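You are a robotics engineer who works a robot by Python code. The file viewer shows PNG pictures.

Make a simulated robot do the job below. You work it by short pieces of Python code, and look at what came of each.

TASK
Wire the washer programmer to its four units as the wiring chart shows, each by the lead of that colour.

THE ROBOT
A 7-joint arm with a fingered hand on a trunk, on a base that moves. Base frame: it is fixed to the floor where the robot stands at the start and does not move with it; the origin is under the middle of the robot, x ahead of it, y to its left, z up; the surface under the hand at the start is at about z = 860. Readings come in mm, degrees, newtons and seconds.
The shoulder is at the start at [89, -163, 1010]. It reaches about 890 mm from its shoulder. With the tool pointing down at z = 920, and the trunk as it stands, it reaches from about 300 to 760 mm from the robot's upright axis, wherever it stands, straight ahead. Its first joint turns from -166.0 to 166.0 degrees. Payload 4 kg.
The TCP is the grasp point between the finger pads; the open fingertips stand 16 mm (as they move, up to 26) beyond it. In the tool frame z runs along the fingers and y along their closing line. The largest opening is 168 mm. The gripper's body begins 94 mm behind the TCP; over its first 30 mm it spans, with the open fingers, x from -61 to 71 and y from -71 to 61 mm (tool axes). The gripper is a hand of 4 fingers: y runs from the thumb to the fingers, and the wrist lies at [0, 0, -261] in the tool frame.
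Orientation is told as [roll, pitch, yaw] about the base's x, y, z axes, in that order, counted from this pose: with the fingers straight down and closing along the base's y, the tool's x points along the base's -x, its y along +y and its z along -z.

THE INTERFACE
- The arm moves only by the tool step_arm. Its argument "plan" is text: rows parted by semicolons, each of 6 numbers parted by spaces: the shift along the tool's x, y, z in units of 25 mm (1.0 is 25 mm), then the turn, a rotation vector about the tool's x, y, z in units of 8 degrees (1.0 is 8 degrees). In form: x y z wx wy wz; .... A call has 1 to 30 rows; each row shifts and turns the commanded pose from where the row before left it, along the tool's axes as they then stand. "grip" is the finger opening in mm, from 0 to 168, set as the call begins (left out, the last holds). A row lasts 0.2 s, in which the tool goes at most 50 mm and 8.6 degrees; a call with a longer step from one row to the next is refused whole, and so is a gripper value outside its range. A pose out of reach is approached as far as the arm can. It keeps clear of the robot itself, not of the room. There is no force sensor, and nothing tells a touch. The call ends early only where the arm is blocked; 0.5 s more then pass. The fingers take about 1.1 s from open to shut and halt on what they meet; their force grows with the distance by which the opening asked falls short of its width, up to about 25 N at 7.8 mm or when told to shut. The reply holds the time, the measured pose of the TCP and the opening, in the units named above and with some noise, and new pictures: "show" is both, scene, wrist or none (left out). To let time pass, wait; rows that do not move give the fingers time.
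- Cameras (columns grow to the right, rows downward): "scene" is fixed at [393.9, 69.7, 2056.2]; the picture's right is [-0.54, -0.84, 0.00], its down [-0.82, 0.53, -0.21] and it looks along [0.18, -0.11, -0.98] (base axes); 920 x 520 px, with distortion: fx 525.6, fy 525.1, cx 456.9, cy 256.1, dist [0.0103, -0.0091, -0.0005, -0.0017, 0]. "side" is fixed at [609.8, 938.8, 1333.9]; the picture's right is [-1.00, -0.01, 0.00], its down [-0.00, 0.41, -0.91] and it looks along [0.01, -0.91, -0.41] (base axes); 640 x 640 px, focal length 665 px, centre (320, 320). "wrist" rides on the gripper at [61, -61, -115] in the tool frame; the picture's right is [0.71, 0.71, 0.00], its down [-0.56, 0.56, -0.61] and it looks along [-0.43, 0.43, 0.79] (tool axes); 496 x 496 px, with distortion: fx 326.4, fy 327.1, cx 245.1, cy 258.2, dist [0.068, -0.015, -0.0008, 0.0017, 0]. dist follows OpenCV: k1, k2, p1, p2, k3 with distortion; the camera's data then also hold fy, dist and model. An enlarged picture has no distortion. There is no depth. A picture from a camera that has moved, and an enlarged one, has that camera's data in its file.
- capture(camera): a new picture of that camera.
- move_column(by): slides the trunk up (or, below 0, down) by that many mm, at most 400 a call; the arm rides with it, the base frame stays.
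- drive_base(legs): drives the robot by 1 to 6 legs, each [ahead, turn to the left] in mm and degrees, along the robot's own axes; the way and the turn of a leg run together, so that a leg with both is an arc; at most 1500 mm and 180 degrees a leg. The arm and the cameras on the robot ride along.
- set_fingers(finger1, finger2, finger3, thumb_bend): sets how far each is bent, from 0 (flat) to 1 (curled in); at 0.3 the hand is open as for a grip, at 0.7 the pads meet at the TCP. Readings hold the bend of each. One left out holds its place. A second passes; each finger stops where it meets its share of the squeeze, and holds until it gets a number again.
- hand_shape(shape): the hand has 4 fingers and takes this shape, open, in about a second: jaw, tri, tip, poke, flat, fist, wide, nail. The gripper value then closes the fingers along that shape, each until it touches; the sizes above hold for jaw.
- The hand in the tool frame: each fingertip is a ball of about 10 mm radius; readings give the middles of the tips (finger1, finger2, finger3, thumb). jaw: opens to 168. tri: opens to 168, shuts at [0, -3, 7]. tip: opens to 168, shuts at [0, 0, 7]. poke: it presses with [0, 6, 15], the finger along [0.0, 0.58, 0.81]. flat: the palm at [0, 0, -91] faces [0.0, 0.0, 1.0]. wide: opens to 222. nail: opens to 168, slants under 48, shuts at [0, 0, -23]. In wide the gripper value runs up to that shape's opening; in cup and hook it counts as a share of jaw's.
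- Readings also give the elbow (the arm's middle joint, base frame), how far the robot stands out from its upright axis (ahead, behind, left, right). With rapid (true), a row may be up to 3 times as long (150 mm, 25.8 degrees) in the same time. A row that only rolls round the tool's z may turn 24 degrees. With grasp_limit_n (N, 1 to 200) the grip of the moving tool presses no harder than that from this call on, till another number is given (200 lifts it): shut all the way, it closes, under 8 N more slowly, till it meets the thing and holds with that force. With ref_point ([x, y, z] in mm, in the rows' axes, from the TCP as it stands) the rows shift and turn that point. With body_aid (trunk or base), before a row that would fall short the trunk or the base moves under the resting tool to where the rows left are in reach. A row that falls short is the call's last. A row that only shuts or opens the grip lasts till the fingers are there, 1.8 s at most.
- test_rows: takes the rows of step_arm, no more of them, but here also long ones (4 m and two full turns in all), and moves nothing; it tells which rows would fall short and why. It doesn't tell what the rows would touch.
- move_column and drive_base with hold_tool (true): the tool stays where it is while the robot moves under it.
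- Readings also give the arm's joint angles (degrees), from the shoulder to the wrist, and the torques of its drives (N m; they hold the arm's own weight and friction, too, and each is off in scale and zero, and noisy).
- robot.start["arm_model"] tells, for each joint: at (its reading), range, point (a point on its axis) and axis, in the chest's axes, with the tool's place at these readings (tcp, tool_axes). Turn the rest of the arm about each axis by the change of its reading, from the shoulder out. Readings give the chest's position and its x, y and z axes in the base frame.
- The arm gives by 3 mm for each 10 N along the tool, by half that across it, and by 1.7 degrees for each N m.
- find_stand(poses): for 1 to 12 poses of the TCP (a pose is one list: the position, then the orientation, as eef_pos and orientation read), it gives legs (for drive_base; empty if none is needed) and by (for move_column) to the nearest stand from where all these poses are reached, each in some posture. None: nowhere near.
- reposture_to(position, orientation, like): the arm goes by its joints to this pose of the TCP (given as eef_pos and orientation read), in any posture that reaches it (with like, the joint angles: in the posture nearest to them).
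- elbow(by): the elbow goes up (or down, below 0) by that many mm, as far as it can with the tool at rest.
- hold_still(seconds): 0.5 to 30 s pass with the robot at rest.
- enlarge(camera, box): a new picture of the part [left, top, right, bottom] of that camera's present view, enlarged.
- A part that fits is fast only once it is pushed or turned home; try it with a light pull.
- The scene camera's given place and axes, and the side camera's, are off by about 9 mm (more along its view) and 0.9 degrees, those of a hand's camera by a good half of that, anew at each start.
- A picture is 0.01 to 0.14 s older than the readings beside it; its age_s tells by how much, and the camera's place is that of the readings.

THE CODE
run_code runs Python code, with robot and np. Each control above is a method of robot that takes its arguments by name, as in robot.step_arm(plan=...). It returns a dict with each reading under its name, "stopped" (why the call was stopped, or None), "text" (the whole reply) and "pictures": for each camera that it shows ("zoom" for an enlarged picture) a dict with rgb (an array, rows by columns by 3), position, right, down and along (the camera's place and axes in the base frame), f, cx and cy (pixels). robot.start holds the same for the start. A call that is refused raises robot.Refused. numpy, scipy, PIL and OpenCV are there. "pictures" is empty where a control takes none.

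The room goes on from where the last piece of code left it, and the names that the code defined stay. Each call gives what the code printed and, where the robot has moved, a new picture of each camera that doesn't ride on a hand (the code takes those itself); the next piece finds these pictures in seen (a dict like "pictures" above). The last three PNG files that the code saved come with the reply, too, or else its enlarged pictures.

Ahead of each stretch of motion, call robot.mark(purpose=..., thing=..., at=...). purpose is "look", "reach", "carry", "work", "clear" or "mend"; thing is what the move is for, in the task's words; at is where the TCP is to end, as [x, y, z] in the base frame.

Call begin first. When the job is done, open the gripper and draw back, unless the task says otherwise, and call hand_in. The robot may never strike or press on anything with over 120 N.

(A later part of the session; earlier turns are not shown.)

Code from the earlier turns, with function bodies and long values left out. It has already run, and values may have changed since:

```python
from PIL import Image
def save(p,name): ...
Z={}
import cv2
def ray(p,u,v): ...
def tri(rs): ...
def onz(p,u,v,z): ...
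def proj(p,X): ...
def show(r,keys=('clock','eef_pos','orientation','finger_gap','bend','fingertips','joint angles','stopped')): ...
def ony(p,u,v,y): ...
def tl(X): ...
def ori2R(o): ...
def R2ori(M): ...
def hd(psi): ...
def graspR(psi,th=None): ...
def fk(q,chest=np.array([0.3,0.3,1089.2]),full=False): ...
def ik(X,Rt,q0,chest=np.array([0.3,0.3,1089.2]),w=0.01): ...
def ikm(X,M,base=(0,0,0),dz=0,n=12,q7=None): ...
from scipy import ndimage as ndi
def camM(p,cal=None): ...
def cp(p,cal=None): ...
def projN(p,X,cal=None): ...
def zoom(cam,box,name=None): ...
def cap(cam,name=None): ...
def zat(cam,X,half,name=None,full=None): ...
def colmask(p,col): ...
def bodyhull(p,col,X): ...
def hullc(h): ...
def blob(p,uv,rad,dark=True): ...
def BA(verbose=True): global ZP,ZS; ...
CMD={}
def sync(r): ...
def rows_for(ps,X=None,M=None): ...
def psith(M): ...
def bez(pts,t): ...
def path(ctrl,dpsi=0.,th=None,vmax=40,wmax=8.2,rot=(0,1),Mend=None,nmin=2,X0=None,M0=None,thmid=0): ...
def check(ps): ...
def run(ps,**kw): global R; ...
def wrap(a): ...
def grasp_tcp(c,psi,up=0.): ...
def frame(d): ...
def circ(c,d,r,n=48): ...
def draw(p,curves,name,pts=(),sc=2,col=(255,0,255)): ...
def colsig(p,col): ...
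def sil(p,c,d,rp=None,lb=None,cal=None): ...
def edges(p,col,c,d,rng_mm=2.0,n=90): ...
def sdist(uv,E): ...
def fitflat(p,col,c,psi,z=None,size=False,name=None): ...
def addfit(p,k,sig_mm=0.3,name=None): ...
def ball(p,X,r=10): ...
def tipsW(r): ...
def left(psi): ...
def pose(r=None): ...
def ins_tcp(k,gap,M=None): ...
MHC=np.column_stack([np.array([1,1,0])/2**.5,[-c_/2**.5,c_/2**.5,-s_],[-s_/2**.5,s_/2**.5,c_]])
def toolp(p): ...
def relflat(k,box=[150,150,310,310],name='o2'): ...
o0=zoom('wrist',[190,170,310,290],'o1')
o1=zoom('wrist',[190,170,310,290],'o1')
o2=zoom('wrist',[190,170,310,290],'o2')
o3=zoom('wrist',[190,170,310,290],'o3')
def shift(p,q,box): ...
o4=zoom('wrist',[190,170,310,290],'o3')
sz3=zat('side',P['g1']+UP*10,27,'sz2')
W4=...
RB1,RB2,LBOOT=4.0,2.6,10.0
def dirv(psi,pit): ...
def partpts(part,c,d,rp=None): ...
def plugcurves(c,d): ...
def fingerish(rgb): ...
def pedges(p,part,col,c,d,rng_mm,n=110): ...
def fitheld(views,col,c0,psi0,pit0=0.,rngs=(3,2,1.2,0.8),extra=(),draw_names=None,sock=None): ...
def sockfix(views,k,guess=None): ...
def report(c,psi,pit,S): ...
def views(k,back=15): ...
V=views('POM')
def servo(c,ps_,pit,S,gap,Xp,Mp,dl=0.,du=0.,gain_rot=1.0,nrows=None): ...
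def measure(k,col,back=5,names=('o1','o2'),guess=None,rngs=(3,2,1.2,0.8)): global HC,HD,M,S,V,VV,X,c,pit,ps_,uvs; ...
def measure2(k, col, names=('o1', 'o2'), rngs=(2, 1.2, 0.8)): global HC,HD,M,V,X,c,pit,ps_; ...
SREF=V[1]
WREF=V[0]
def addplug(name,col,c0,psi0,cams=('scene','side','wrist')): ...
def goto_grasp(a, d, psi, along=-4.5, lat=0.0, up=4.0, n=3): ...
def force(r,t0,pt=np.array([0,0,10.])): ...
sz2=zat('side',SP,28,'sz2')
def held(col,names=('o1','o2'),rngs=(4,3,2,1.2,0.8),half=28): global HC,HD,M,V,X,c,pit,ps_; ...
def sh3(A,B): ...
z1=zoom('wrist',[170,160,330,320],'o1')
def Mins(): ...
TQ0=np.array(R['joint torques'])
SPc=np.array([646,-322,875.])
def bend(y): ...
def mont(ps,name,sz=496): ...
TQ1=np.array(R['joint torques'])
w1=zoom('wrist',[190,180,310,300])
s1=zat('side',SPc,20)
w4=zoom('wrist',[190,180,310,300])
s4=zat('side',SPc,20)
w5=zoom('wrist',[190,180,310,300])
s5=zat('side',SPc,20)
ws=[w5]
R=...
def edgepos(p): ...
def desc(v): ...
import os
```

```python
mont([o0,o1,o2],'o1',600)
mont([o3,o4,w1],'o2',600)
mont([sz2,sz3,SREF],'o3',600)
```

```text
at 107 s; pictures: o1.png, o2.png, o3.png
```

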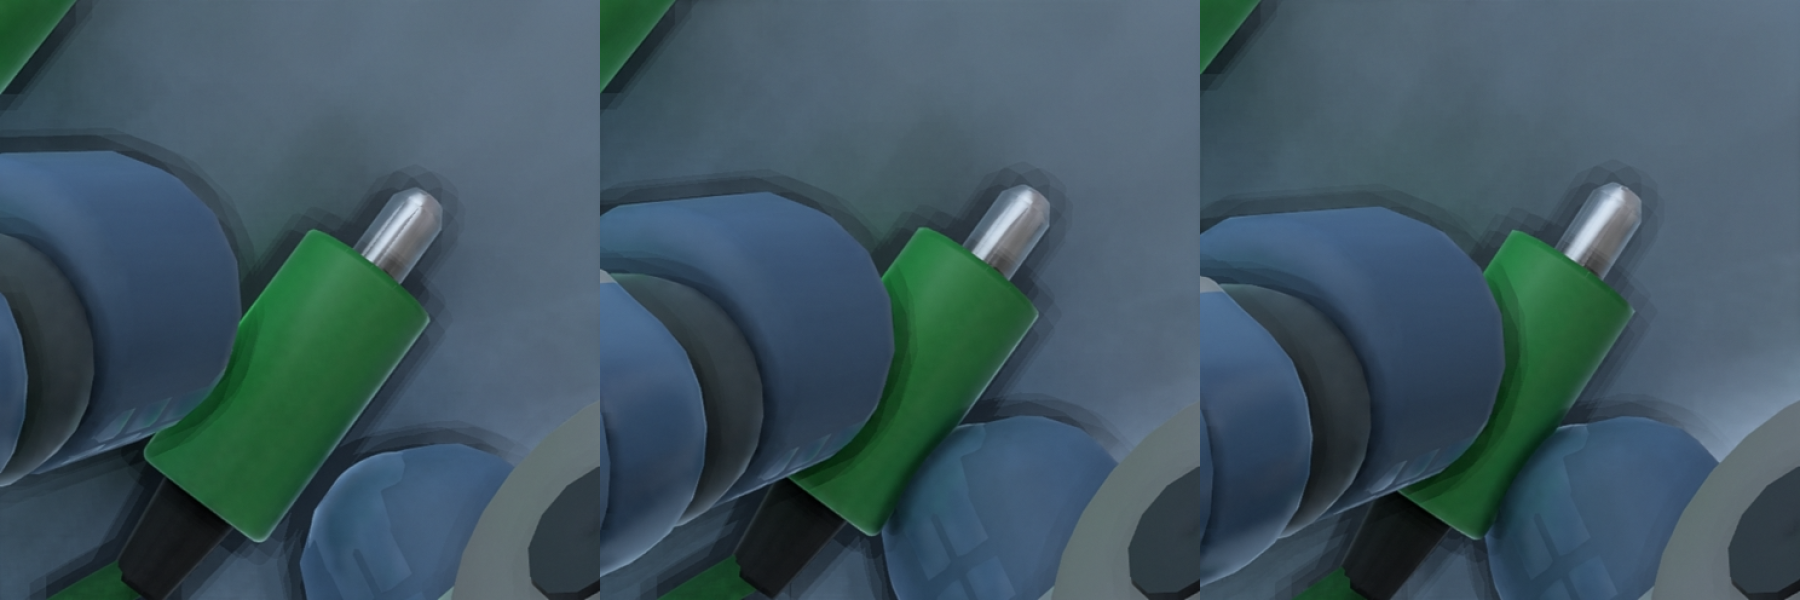

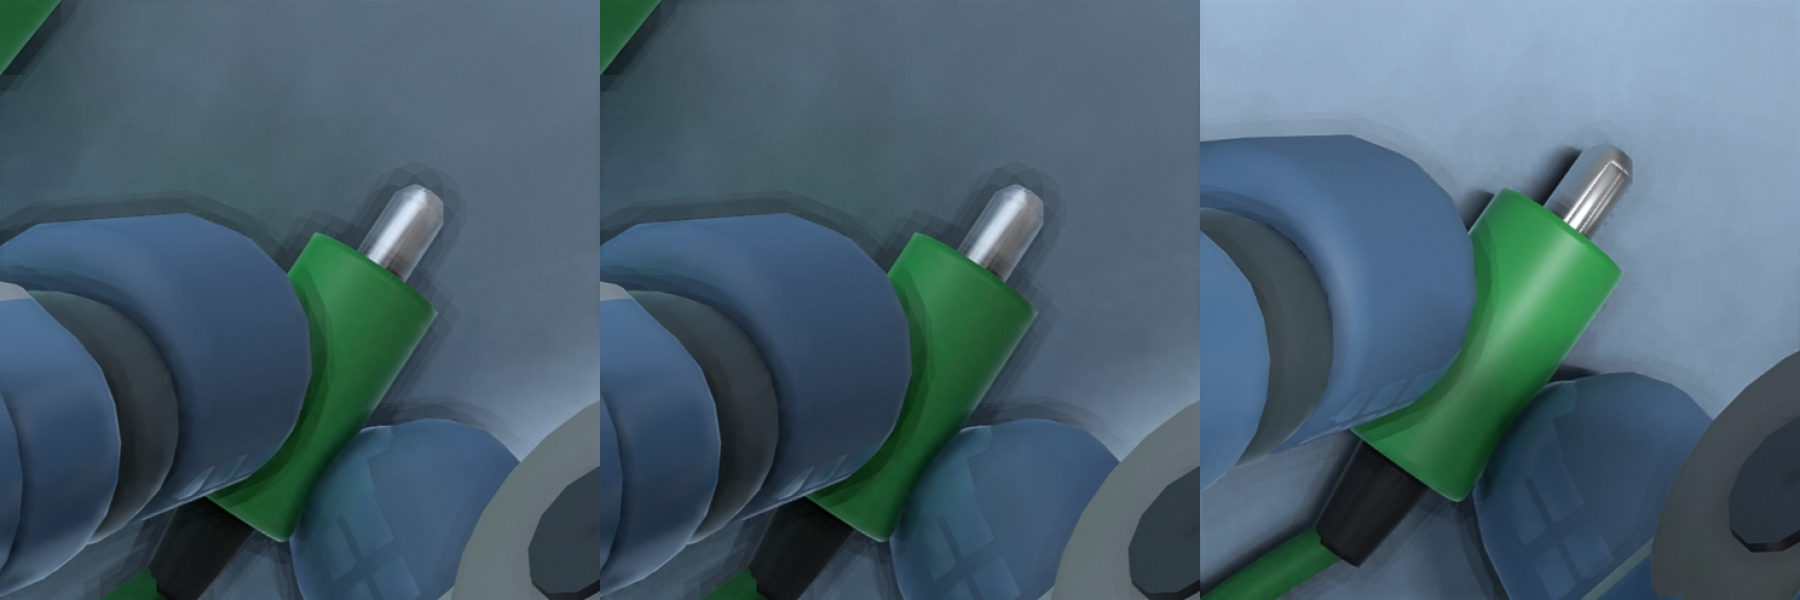

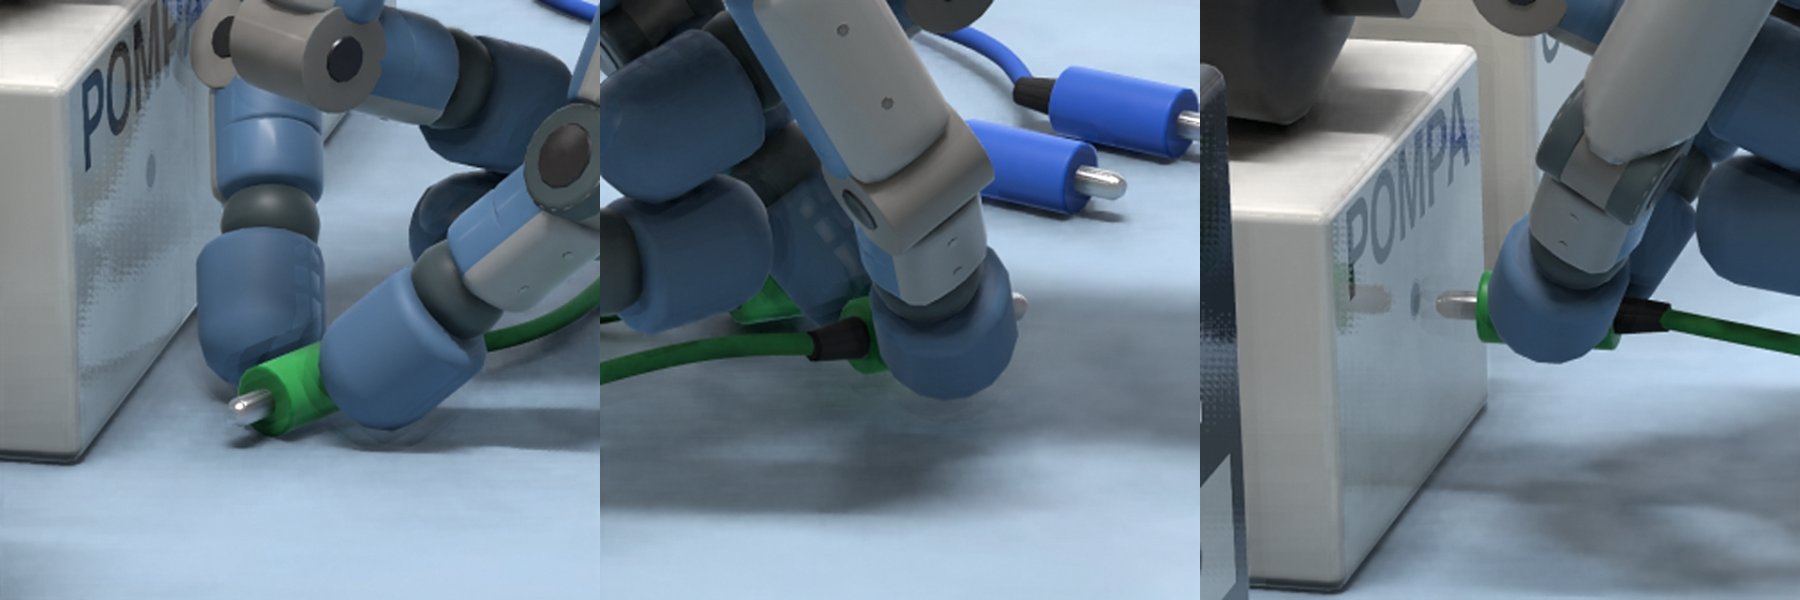

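```python
def rewarp(p,box=(150,170,330,330),k=4):
    # resample a wrist zoom to a common window of the undistorted 326 px view
    f0=326.4; W=(box[2]-box[0])*k; H=(box[3]-box[1])*k
    u,v=np.meshgrid(box[0]+(np.arange(W)+.5)/k-.5,box[1]+(np.arange(H)+.5)/k-.5)
    x=(u-245.1)/f0; y=(v-258.2)/f0
    M0=MHC; 
    return cv2.remap(np.ascontiguousarray(p['rgb']).astype('uint8'),(p['cx']+p['f']*x).astype('f4'),(p['cy']+p['f']*y).astype('f4'),cv2.INTER_CUBIC)
print([(round(p['cx'],1),round(p['cy'],1)) for p in (o0,o1,o2,o4,w1,w5,z1,WREF)])
for nm,p in (('o0',o0),('o1',o1),('w1',w1),('z1',z1)):
    X_,M_=toolp(p); 
    c0=X_+M_@np.array([2,0,12.5]); a_=fitflat(p,'g',c0,psith(M_)[0]); print(nm,X_,M_.T@(a_[0]-X_),round(wrap(a_[1]-psith(M_)[0]),1),a_[3:])
Image.fromarray(np.hstack([rewarp(o1),rewarp(w1)])).save('o1.png')
Image.fromarray(np.hstack([rewarp(o4),rewarp(z1)])).save('o2.png')
fw=cap('wrist')
Image.fromarray(np.hstack([cv2.resize(q_['rgb'][170:430,60:400].astype('uint8'),None,fx=2.5,fy=2.5,interpolation=cv2.INTER_CUBIC) for q_ in (W4,fw)])).save('o3.png')
```

```text
[(227.9, 363.6), (227.9, 363.6), (227.9, 363.6), (227.9, 363.6), (227.9, 322.6), (227.9, 322.6), (233.1, 303.7), (142.7, 382.2)]
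o0 [ 428.95 -301.11  878.78] [ 1.94 -1.27 12.45] -0.4 (80, 0.0716873116569078)
o1 [ 429.27 -300.25  880.52] [ 1.96  0.09 14.51] -0.2 (62, 0.07890628862509505)
w1 [ 642.43 -321.53  878.45] [ 1.29 -1.32 11.6 ] 1.0 (64, 0.08966252939978414)
z1 [ 645.24 -323.43  878.95] [ 1.78 -1.32 12.47] 0.5 (63, 0.09452470020497884)
at 107 s; pictures: o1.png, o2.png, o3.png
```

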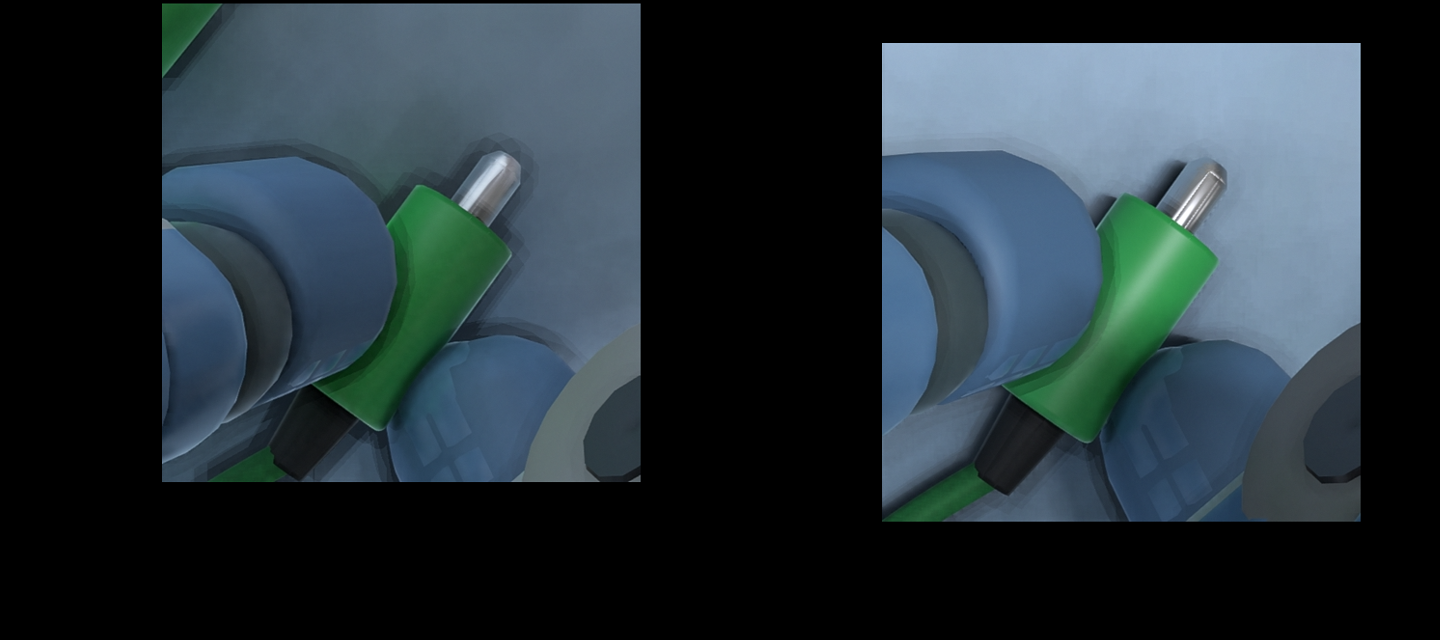

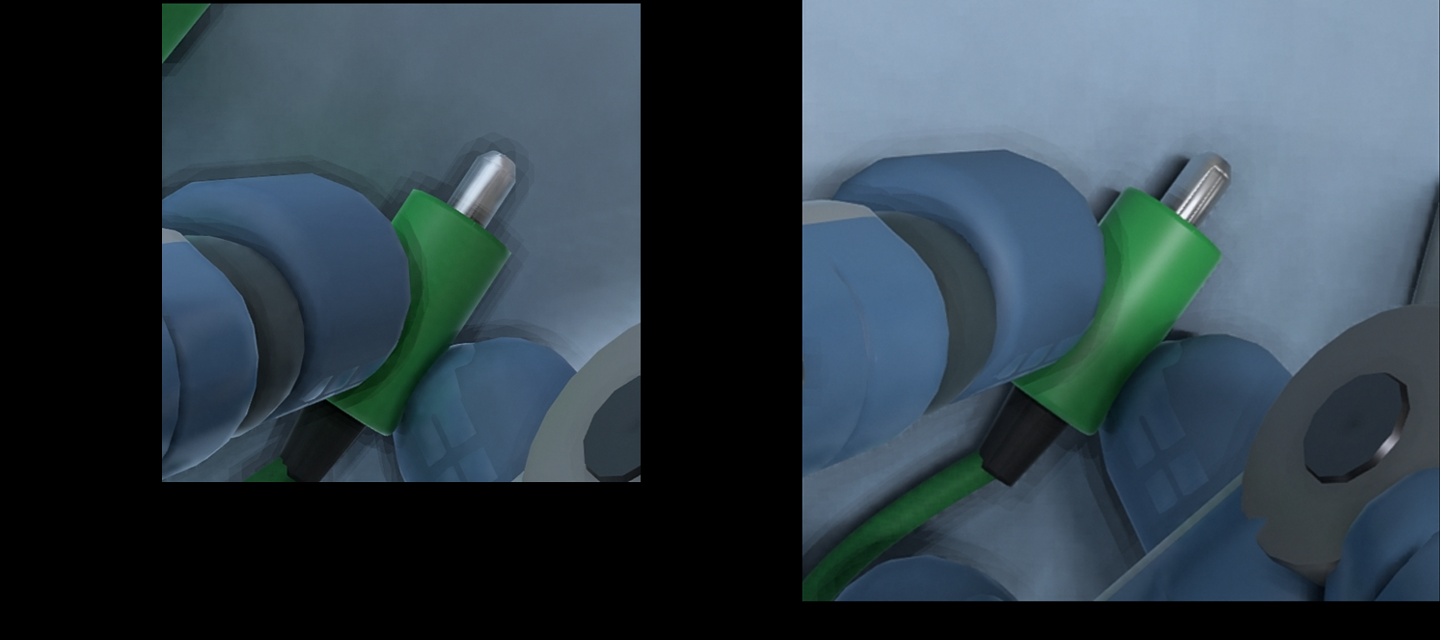

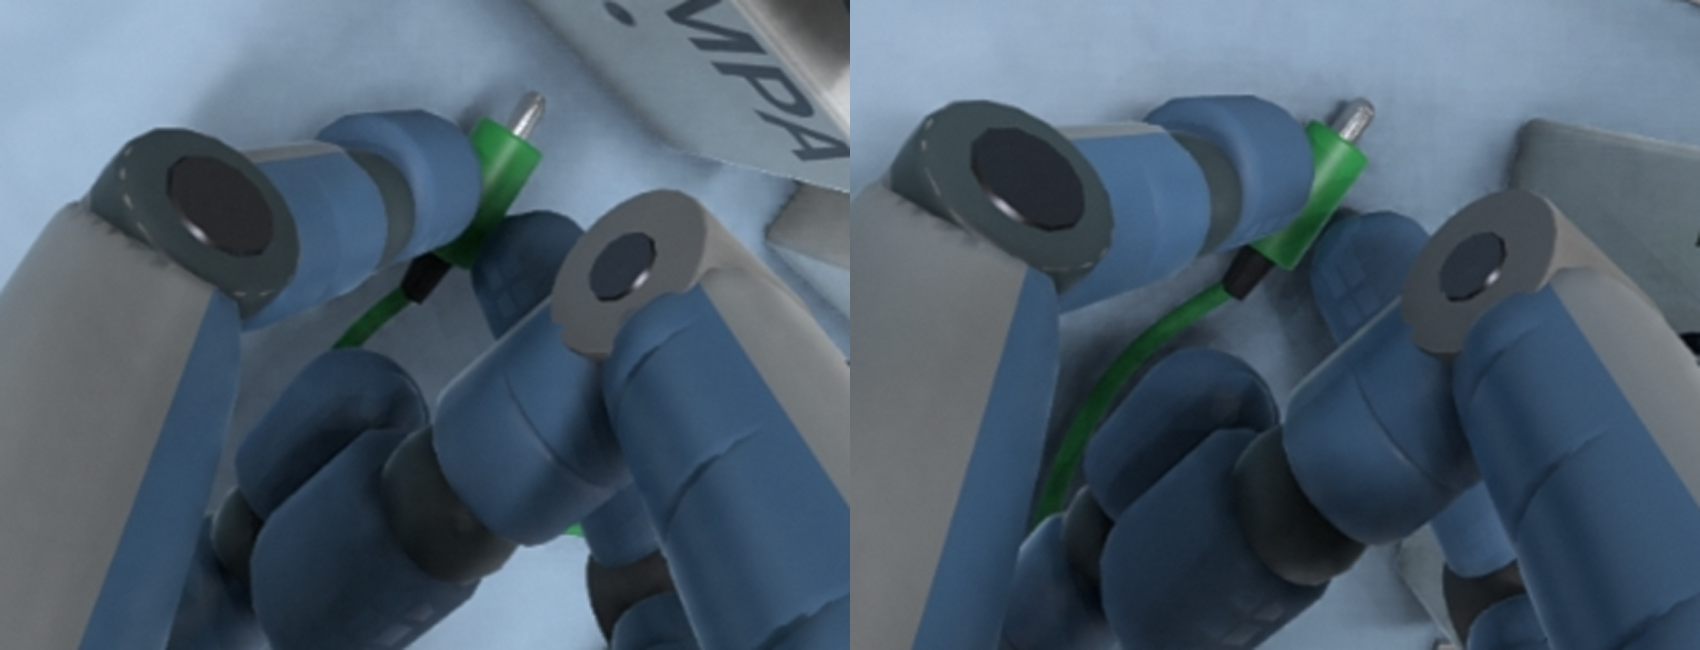

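```python
robot.mark(purpose='mend',thing='green lead plug',at=(CMD['X']+[0,0,-8.2]).tolist())
R=robot.set_fingers(finger2=0.692,thumb_bend=0.6915); print(R['fingertips'])
BX=[190,180,310,300]
wa=zoom('wrist',BX)
run([(CMD['X']+[0,0,-4.],CMD['M']),(CMD['X']+[0,0,-8.4],CMD['M'])]); print(R['fingertips'],force(R,TQ0),force(R,TQ1))
wb_=zoom('wrist',BX); sb=zat('side',SPc,20); print(toolp(wb_)[0])
mont([w5,wa,wb_],'o1',600); mont([s1,sb],'o2',600)
```

```text
[[-22.9, -0.3, -52.0], [0.6, 12.2, 5.2], [-20.4, 0.8, -25.2], [-0.1, -11.8, 5.5]]
t 108.5 pos [643.2, -320.6, 880.8] err [-0.59, -0.6, 3.31] [-0.18, -0.07, -0.31] q [52.9, -0.5, 42.5, 91.4, -46.2, 44.9, 18.7] stopped None
[[-22.9, -0.3, -52.0], [0.6, 12.2, 5.2], [-20.4, 0.8, -25.2], [-0.1, -11.8, 5.5]] [-0.   1.3  9.3] [-0.6  1.5 10. ]
[ 643.54 -321.31  881.85]
at 109 s; pictures: scene, side, o1.png, o2.png
```

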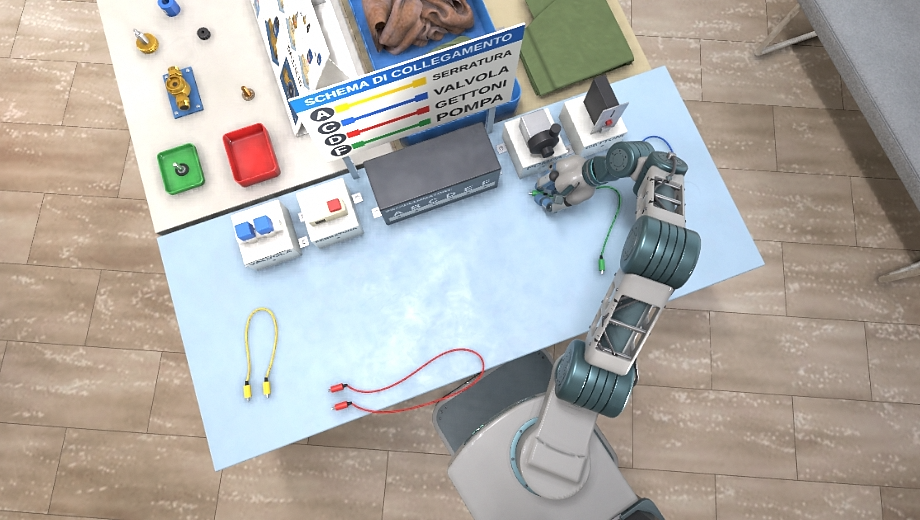

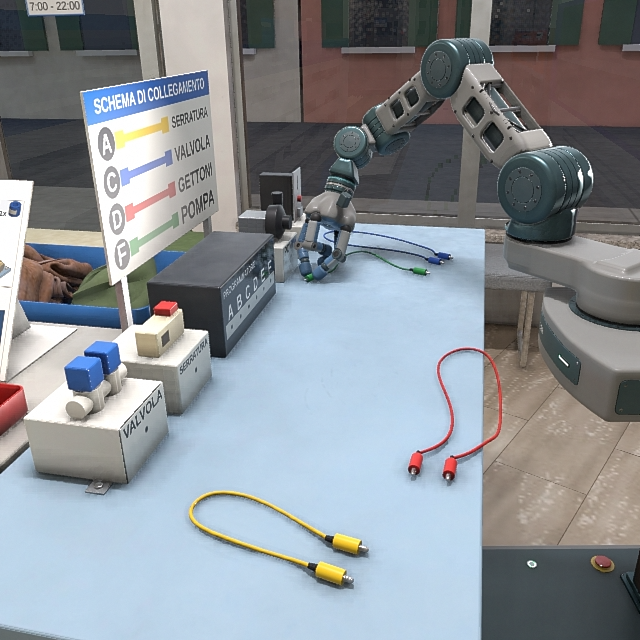

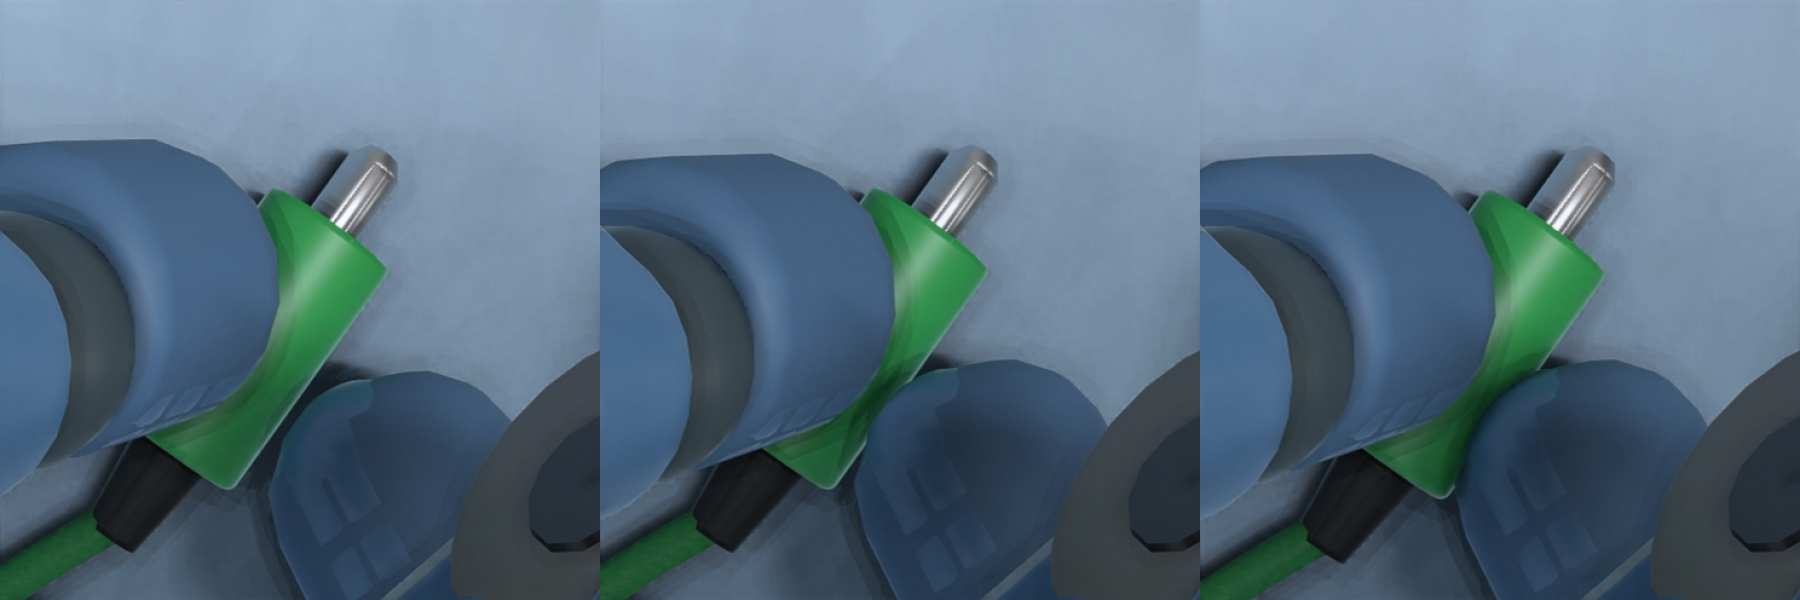

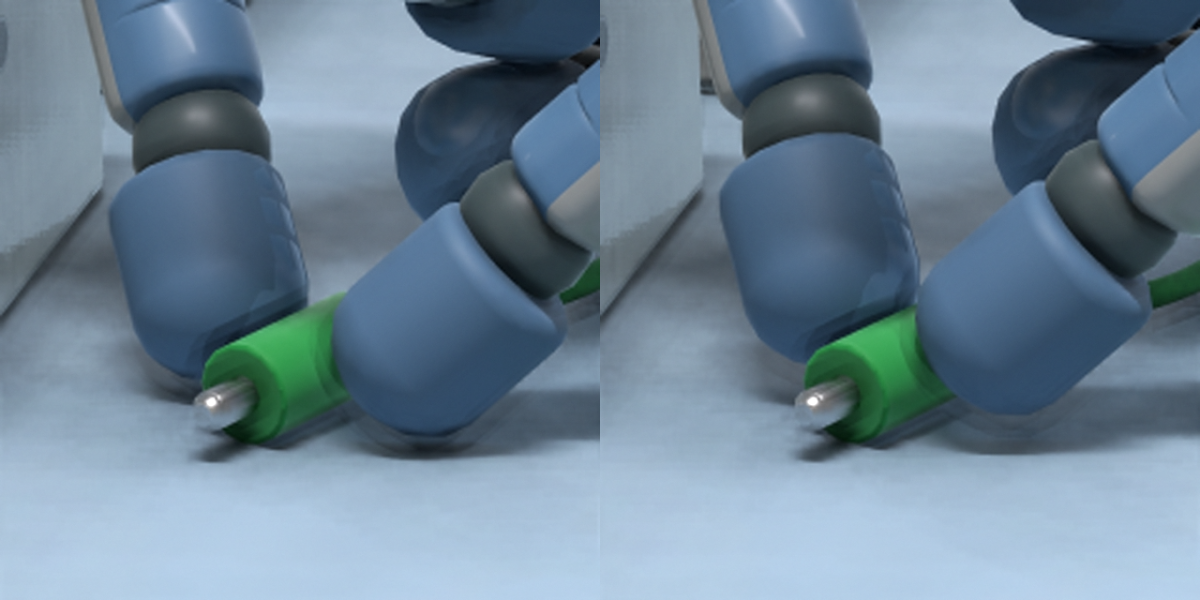

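```python
R=robot.set_fingers(finger2=round(bend(14.6),4),thumb_bend=round(bend(14.6),4)); print(R['fingertips'],force(R,TQ0))
wc=zoom('wrist',BX); sc_=zat('side',SPc,20); print(toolp(wc)[0])
mont([w1,wc],'o1',700); mont([s1,sc_],'o2',700)
def tipfeat(p):
    g=p['rgb'].astype(float)
    return None
```

```text
[[-22.9, -0.3, -52.0], [0.4, 13.5, 6.9], [-20.4, 0.8, -25.2], [-0.5, -15.1, 7.2]] [-0.3 -0.   1.4]
[ 643.17 -322.55  878.7 ]
at 110 s; pictures: scene, side, o1.png, o2.png
```

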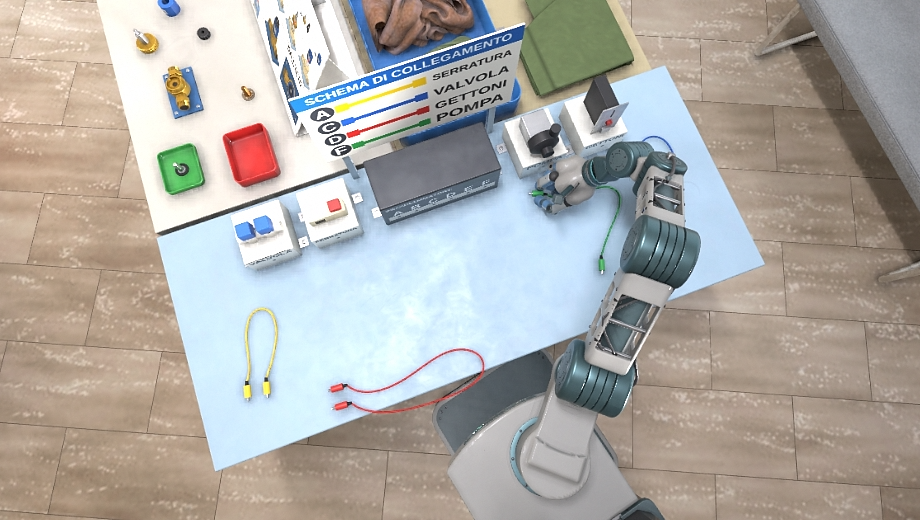

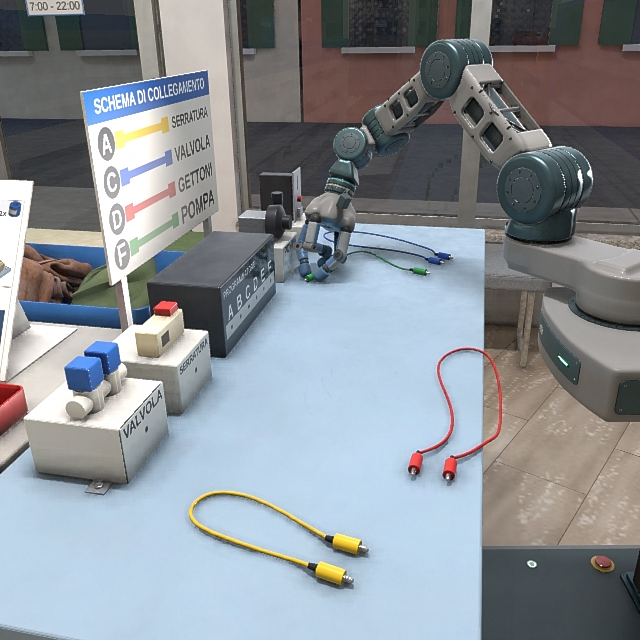

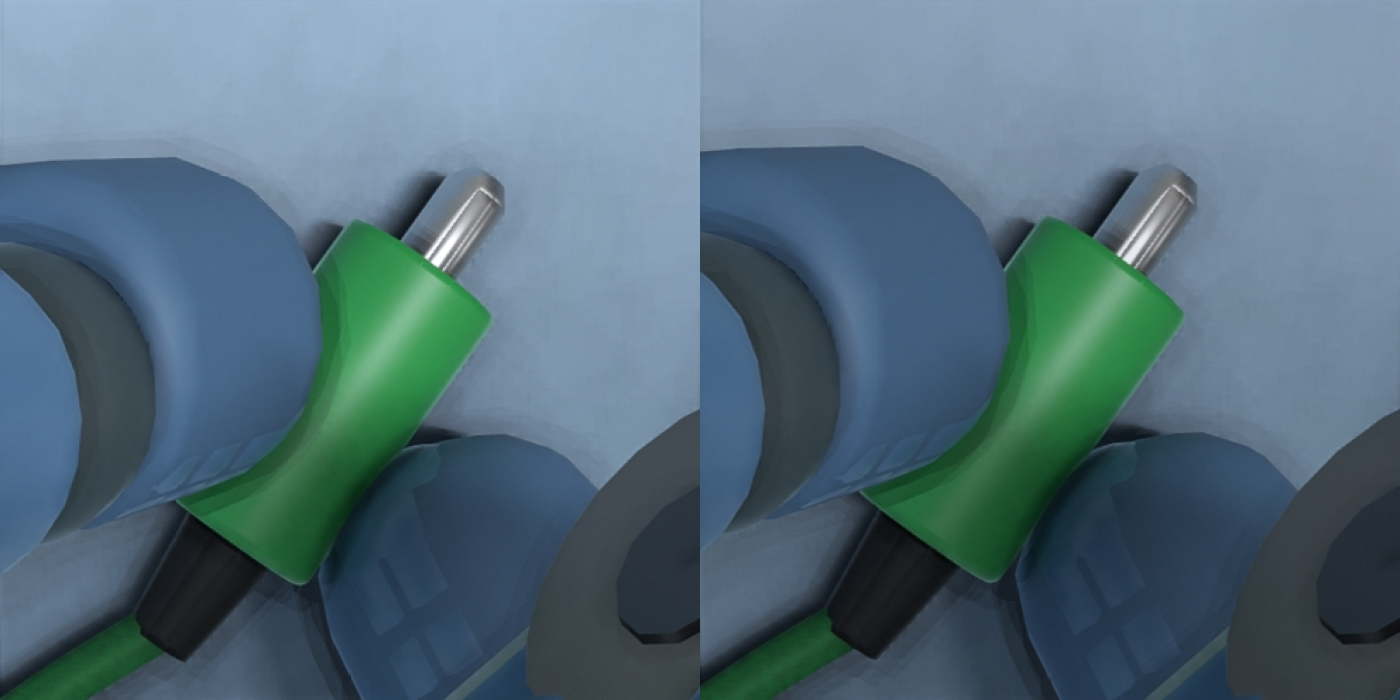

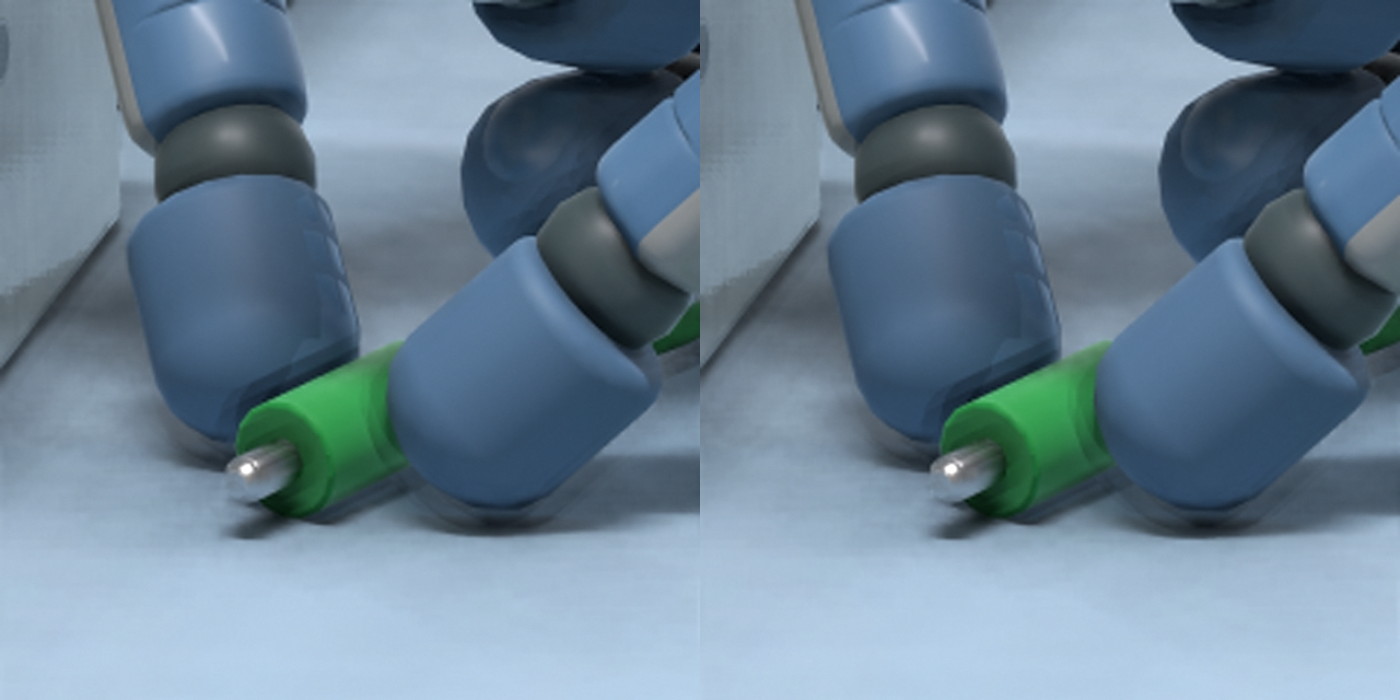

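```python
robot.mark(purpose='carry',thing='green lead plug',at=(CMD['X']+[0,0,8]).tolist())
run([(CMD['X']+[0,0,8.],CMD['M'])]); print(R['fingertips'])
w4=zoom('wrist',BX); s4=zat('side',SPc,20)
R=robot.hold_still(seconds=0.5); print(R['clock'],R['fingertips'])
w5=zoom('wrist',BX); s5=zat('side',SPc,20)
mont([wc,w4,w5],'o1',600); mont([sc_,s4,s5],'o2',600)
```

```text
t 110.7 pos [642.6, -319.9, 884.2] err [-1.19, 0.1, -1.29] [-0.21, 0.05, -0.25] q [52.8, -0.4, 41.7, 91.6, -46.5, 45.4, 19.3] stopped None
[[-22.9, -0.3, -52.0], [0.1, 16.4, 6.3], [-20.4, 0.8, -25.2], [0.0, -16.4, 7.6]]
111.2 [[-22.9, -0.3, -52.0], [0.0, 16.0, 6.9], [-20.4, 0.8, -25.2], [0.0, -16.4, 7.6]]
at 111 s; pictures: scene, side, o1.png, o2.png
```

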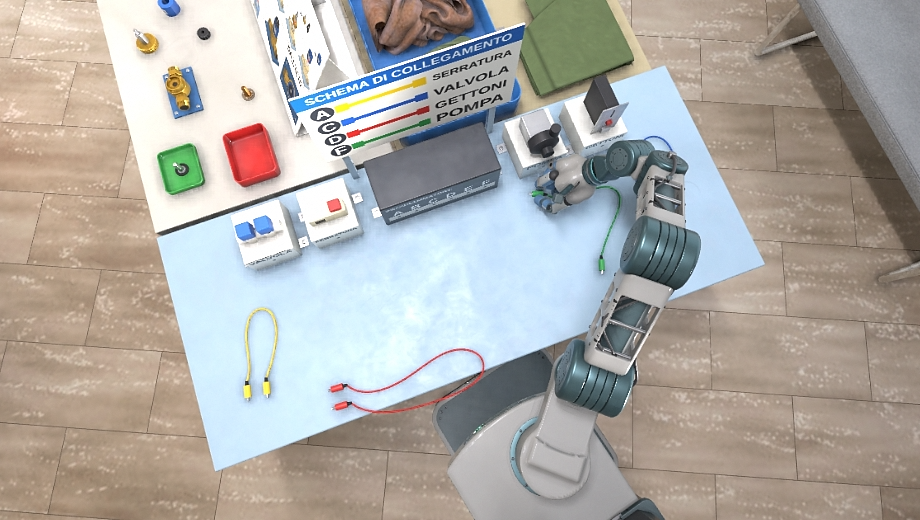

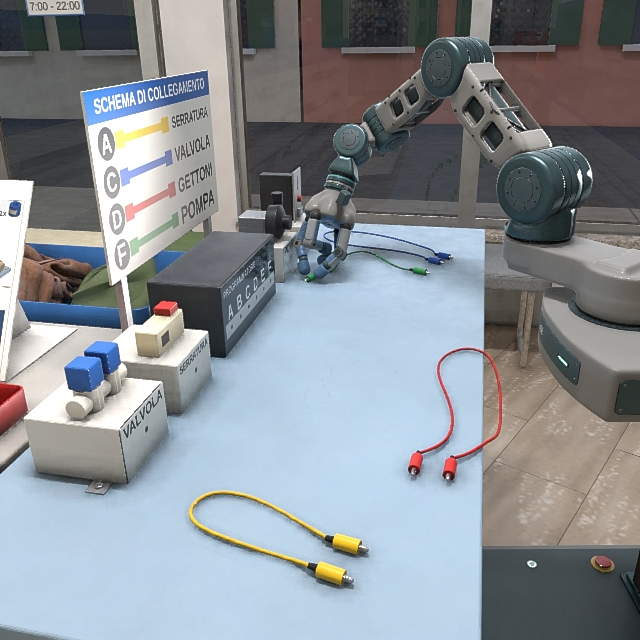

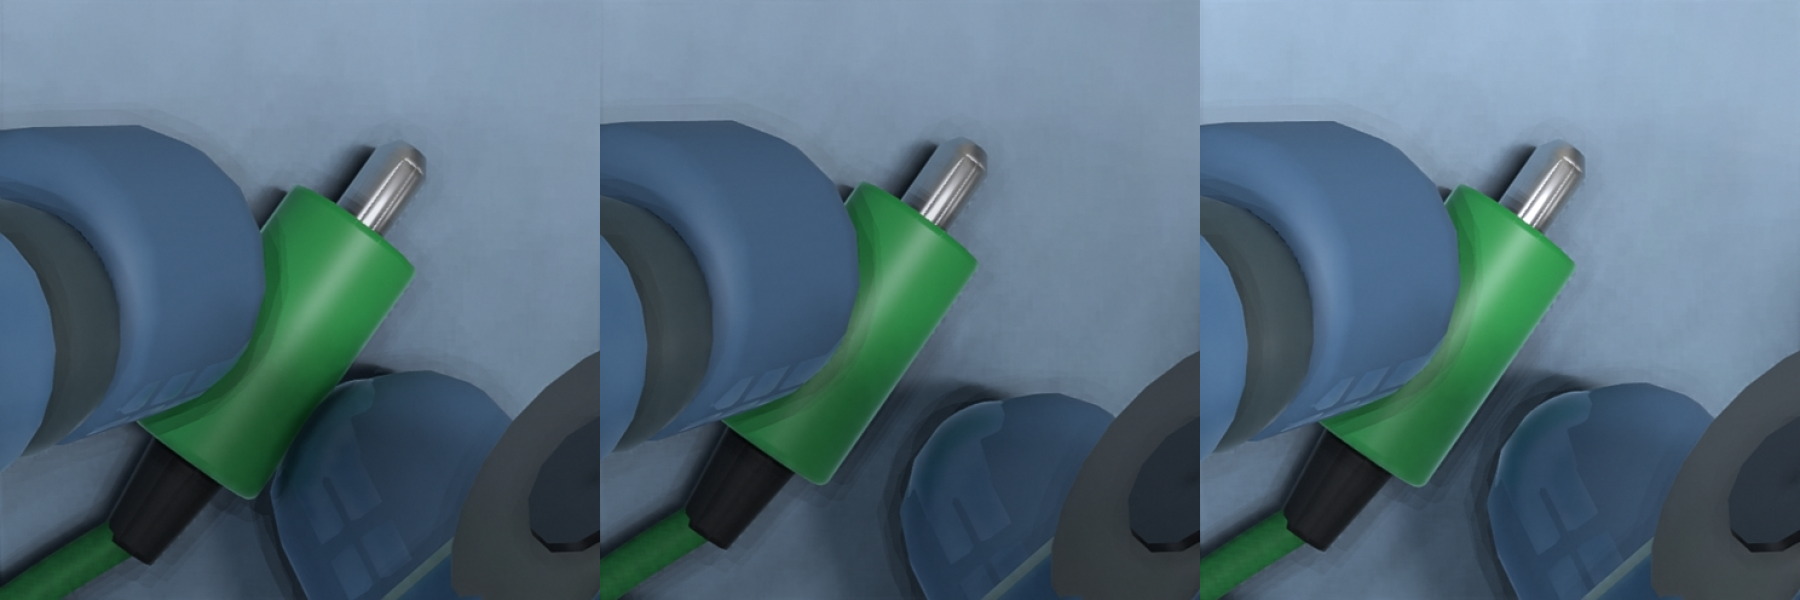

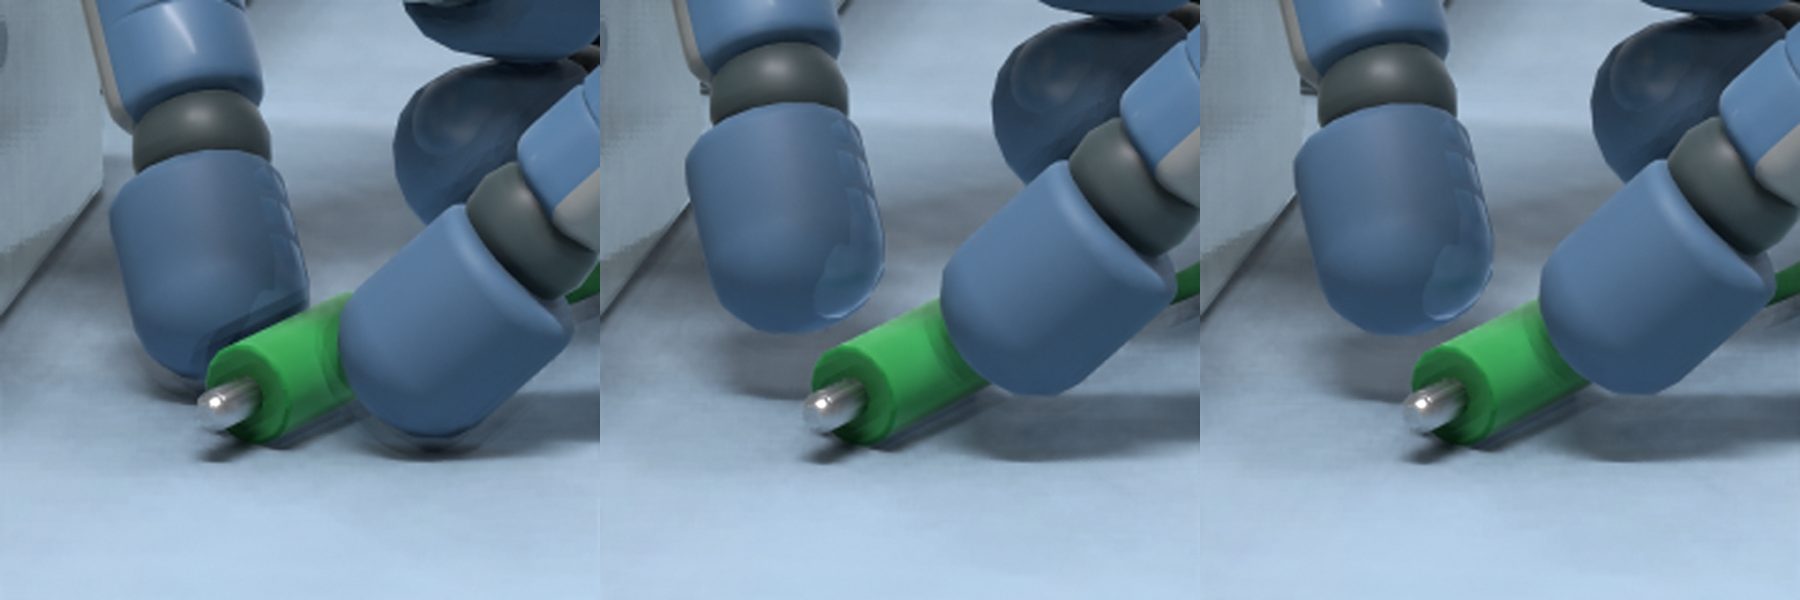

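```python
def fpos(p,show=False):
    # sub-pixel silhouette features of thumb (right edge, top edge) and finger2 (top edge), in 326-px view pixels
    im=rewarp(p,(190,180,310,300),5).astype(float); return im
R=robot.hold_still(seconds=1.0); print(R['clock'],R['fingertips'],R['bend'])
w6=zoom('wrist',BX)
mont([w4,w5,w6],'o1',600)
print(open('now.json').read()[:1500])
```

```text
112.2 [[-22.9, -0.3, -52.0], [0.0, 16.0, 6.9], [-20.4, 0.8, -25.2], [0.0, -16.4, 7.6]] [1.0, 0.67, 0.72, 0.67]
{"scene": "pics/395_scene", "side": "pics/395_side"}
at 112 s; pictures: scene, side, o1.png
```

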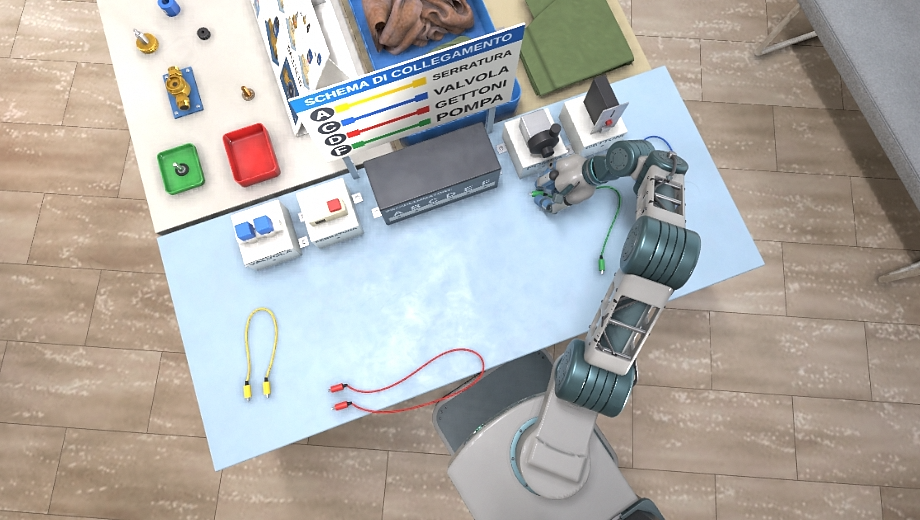

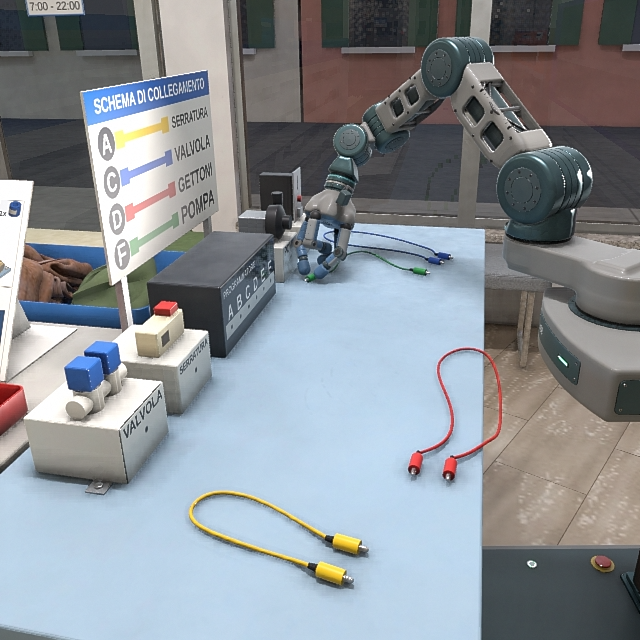

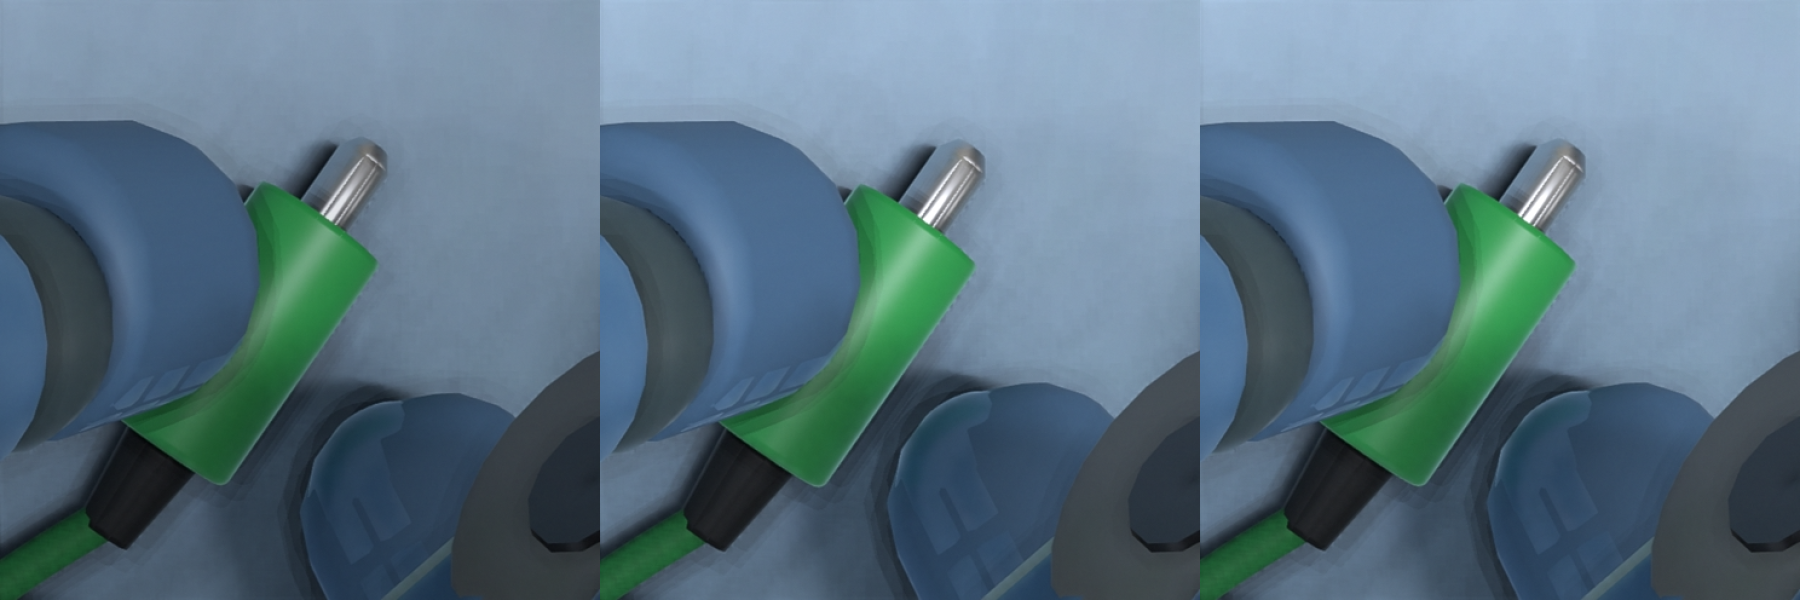

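```python
def subedge(prof):
    d=np.abs(np.diff(ndi.gaussian_filter1d(prof,1.2))); i=int(np.argmax(d)); i=min(max(i,1),len(d)-2); return i+.5+0.5*(d[i-1]-d[i+1])/(d[i-1]-2*d[i]+d[i+1])
ims={'(b)table':z1,'(b)after drop':V[0],'0.69 free':wa,'0.68 free':ws[-1],'0.67 free':w6,'w1':w1,'succ o1':o1,'succ o4':o4,'WREF':WREF,'0.66':o0}
rows=[]
for k,p in ims.items():
    im=rewarp(p,(195,190,300,300),4); cv2.putText(im,k,(5,20),0,.7,(255,255,0),2)
    for x in range(0,420,40): cv2.line(im,(x,0),(x,439),(255,0,255),1)
    for y in range(0,440,40): cv2.line(im,(0,y),(419,y),(255,0,255),1)
    rows.append(im)
Image.fromarray(np.vstack([np.hstack(rows[:5]),np.hstack(rows[5:])])).save('o1.png')
```

```text
at 112 s; pictures: none, as the robot has not moved
```

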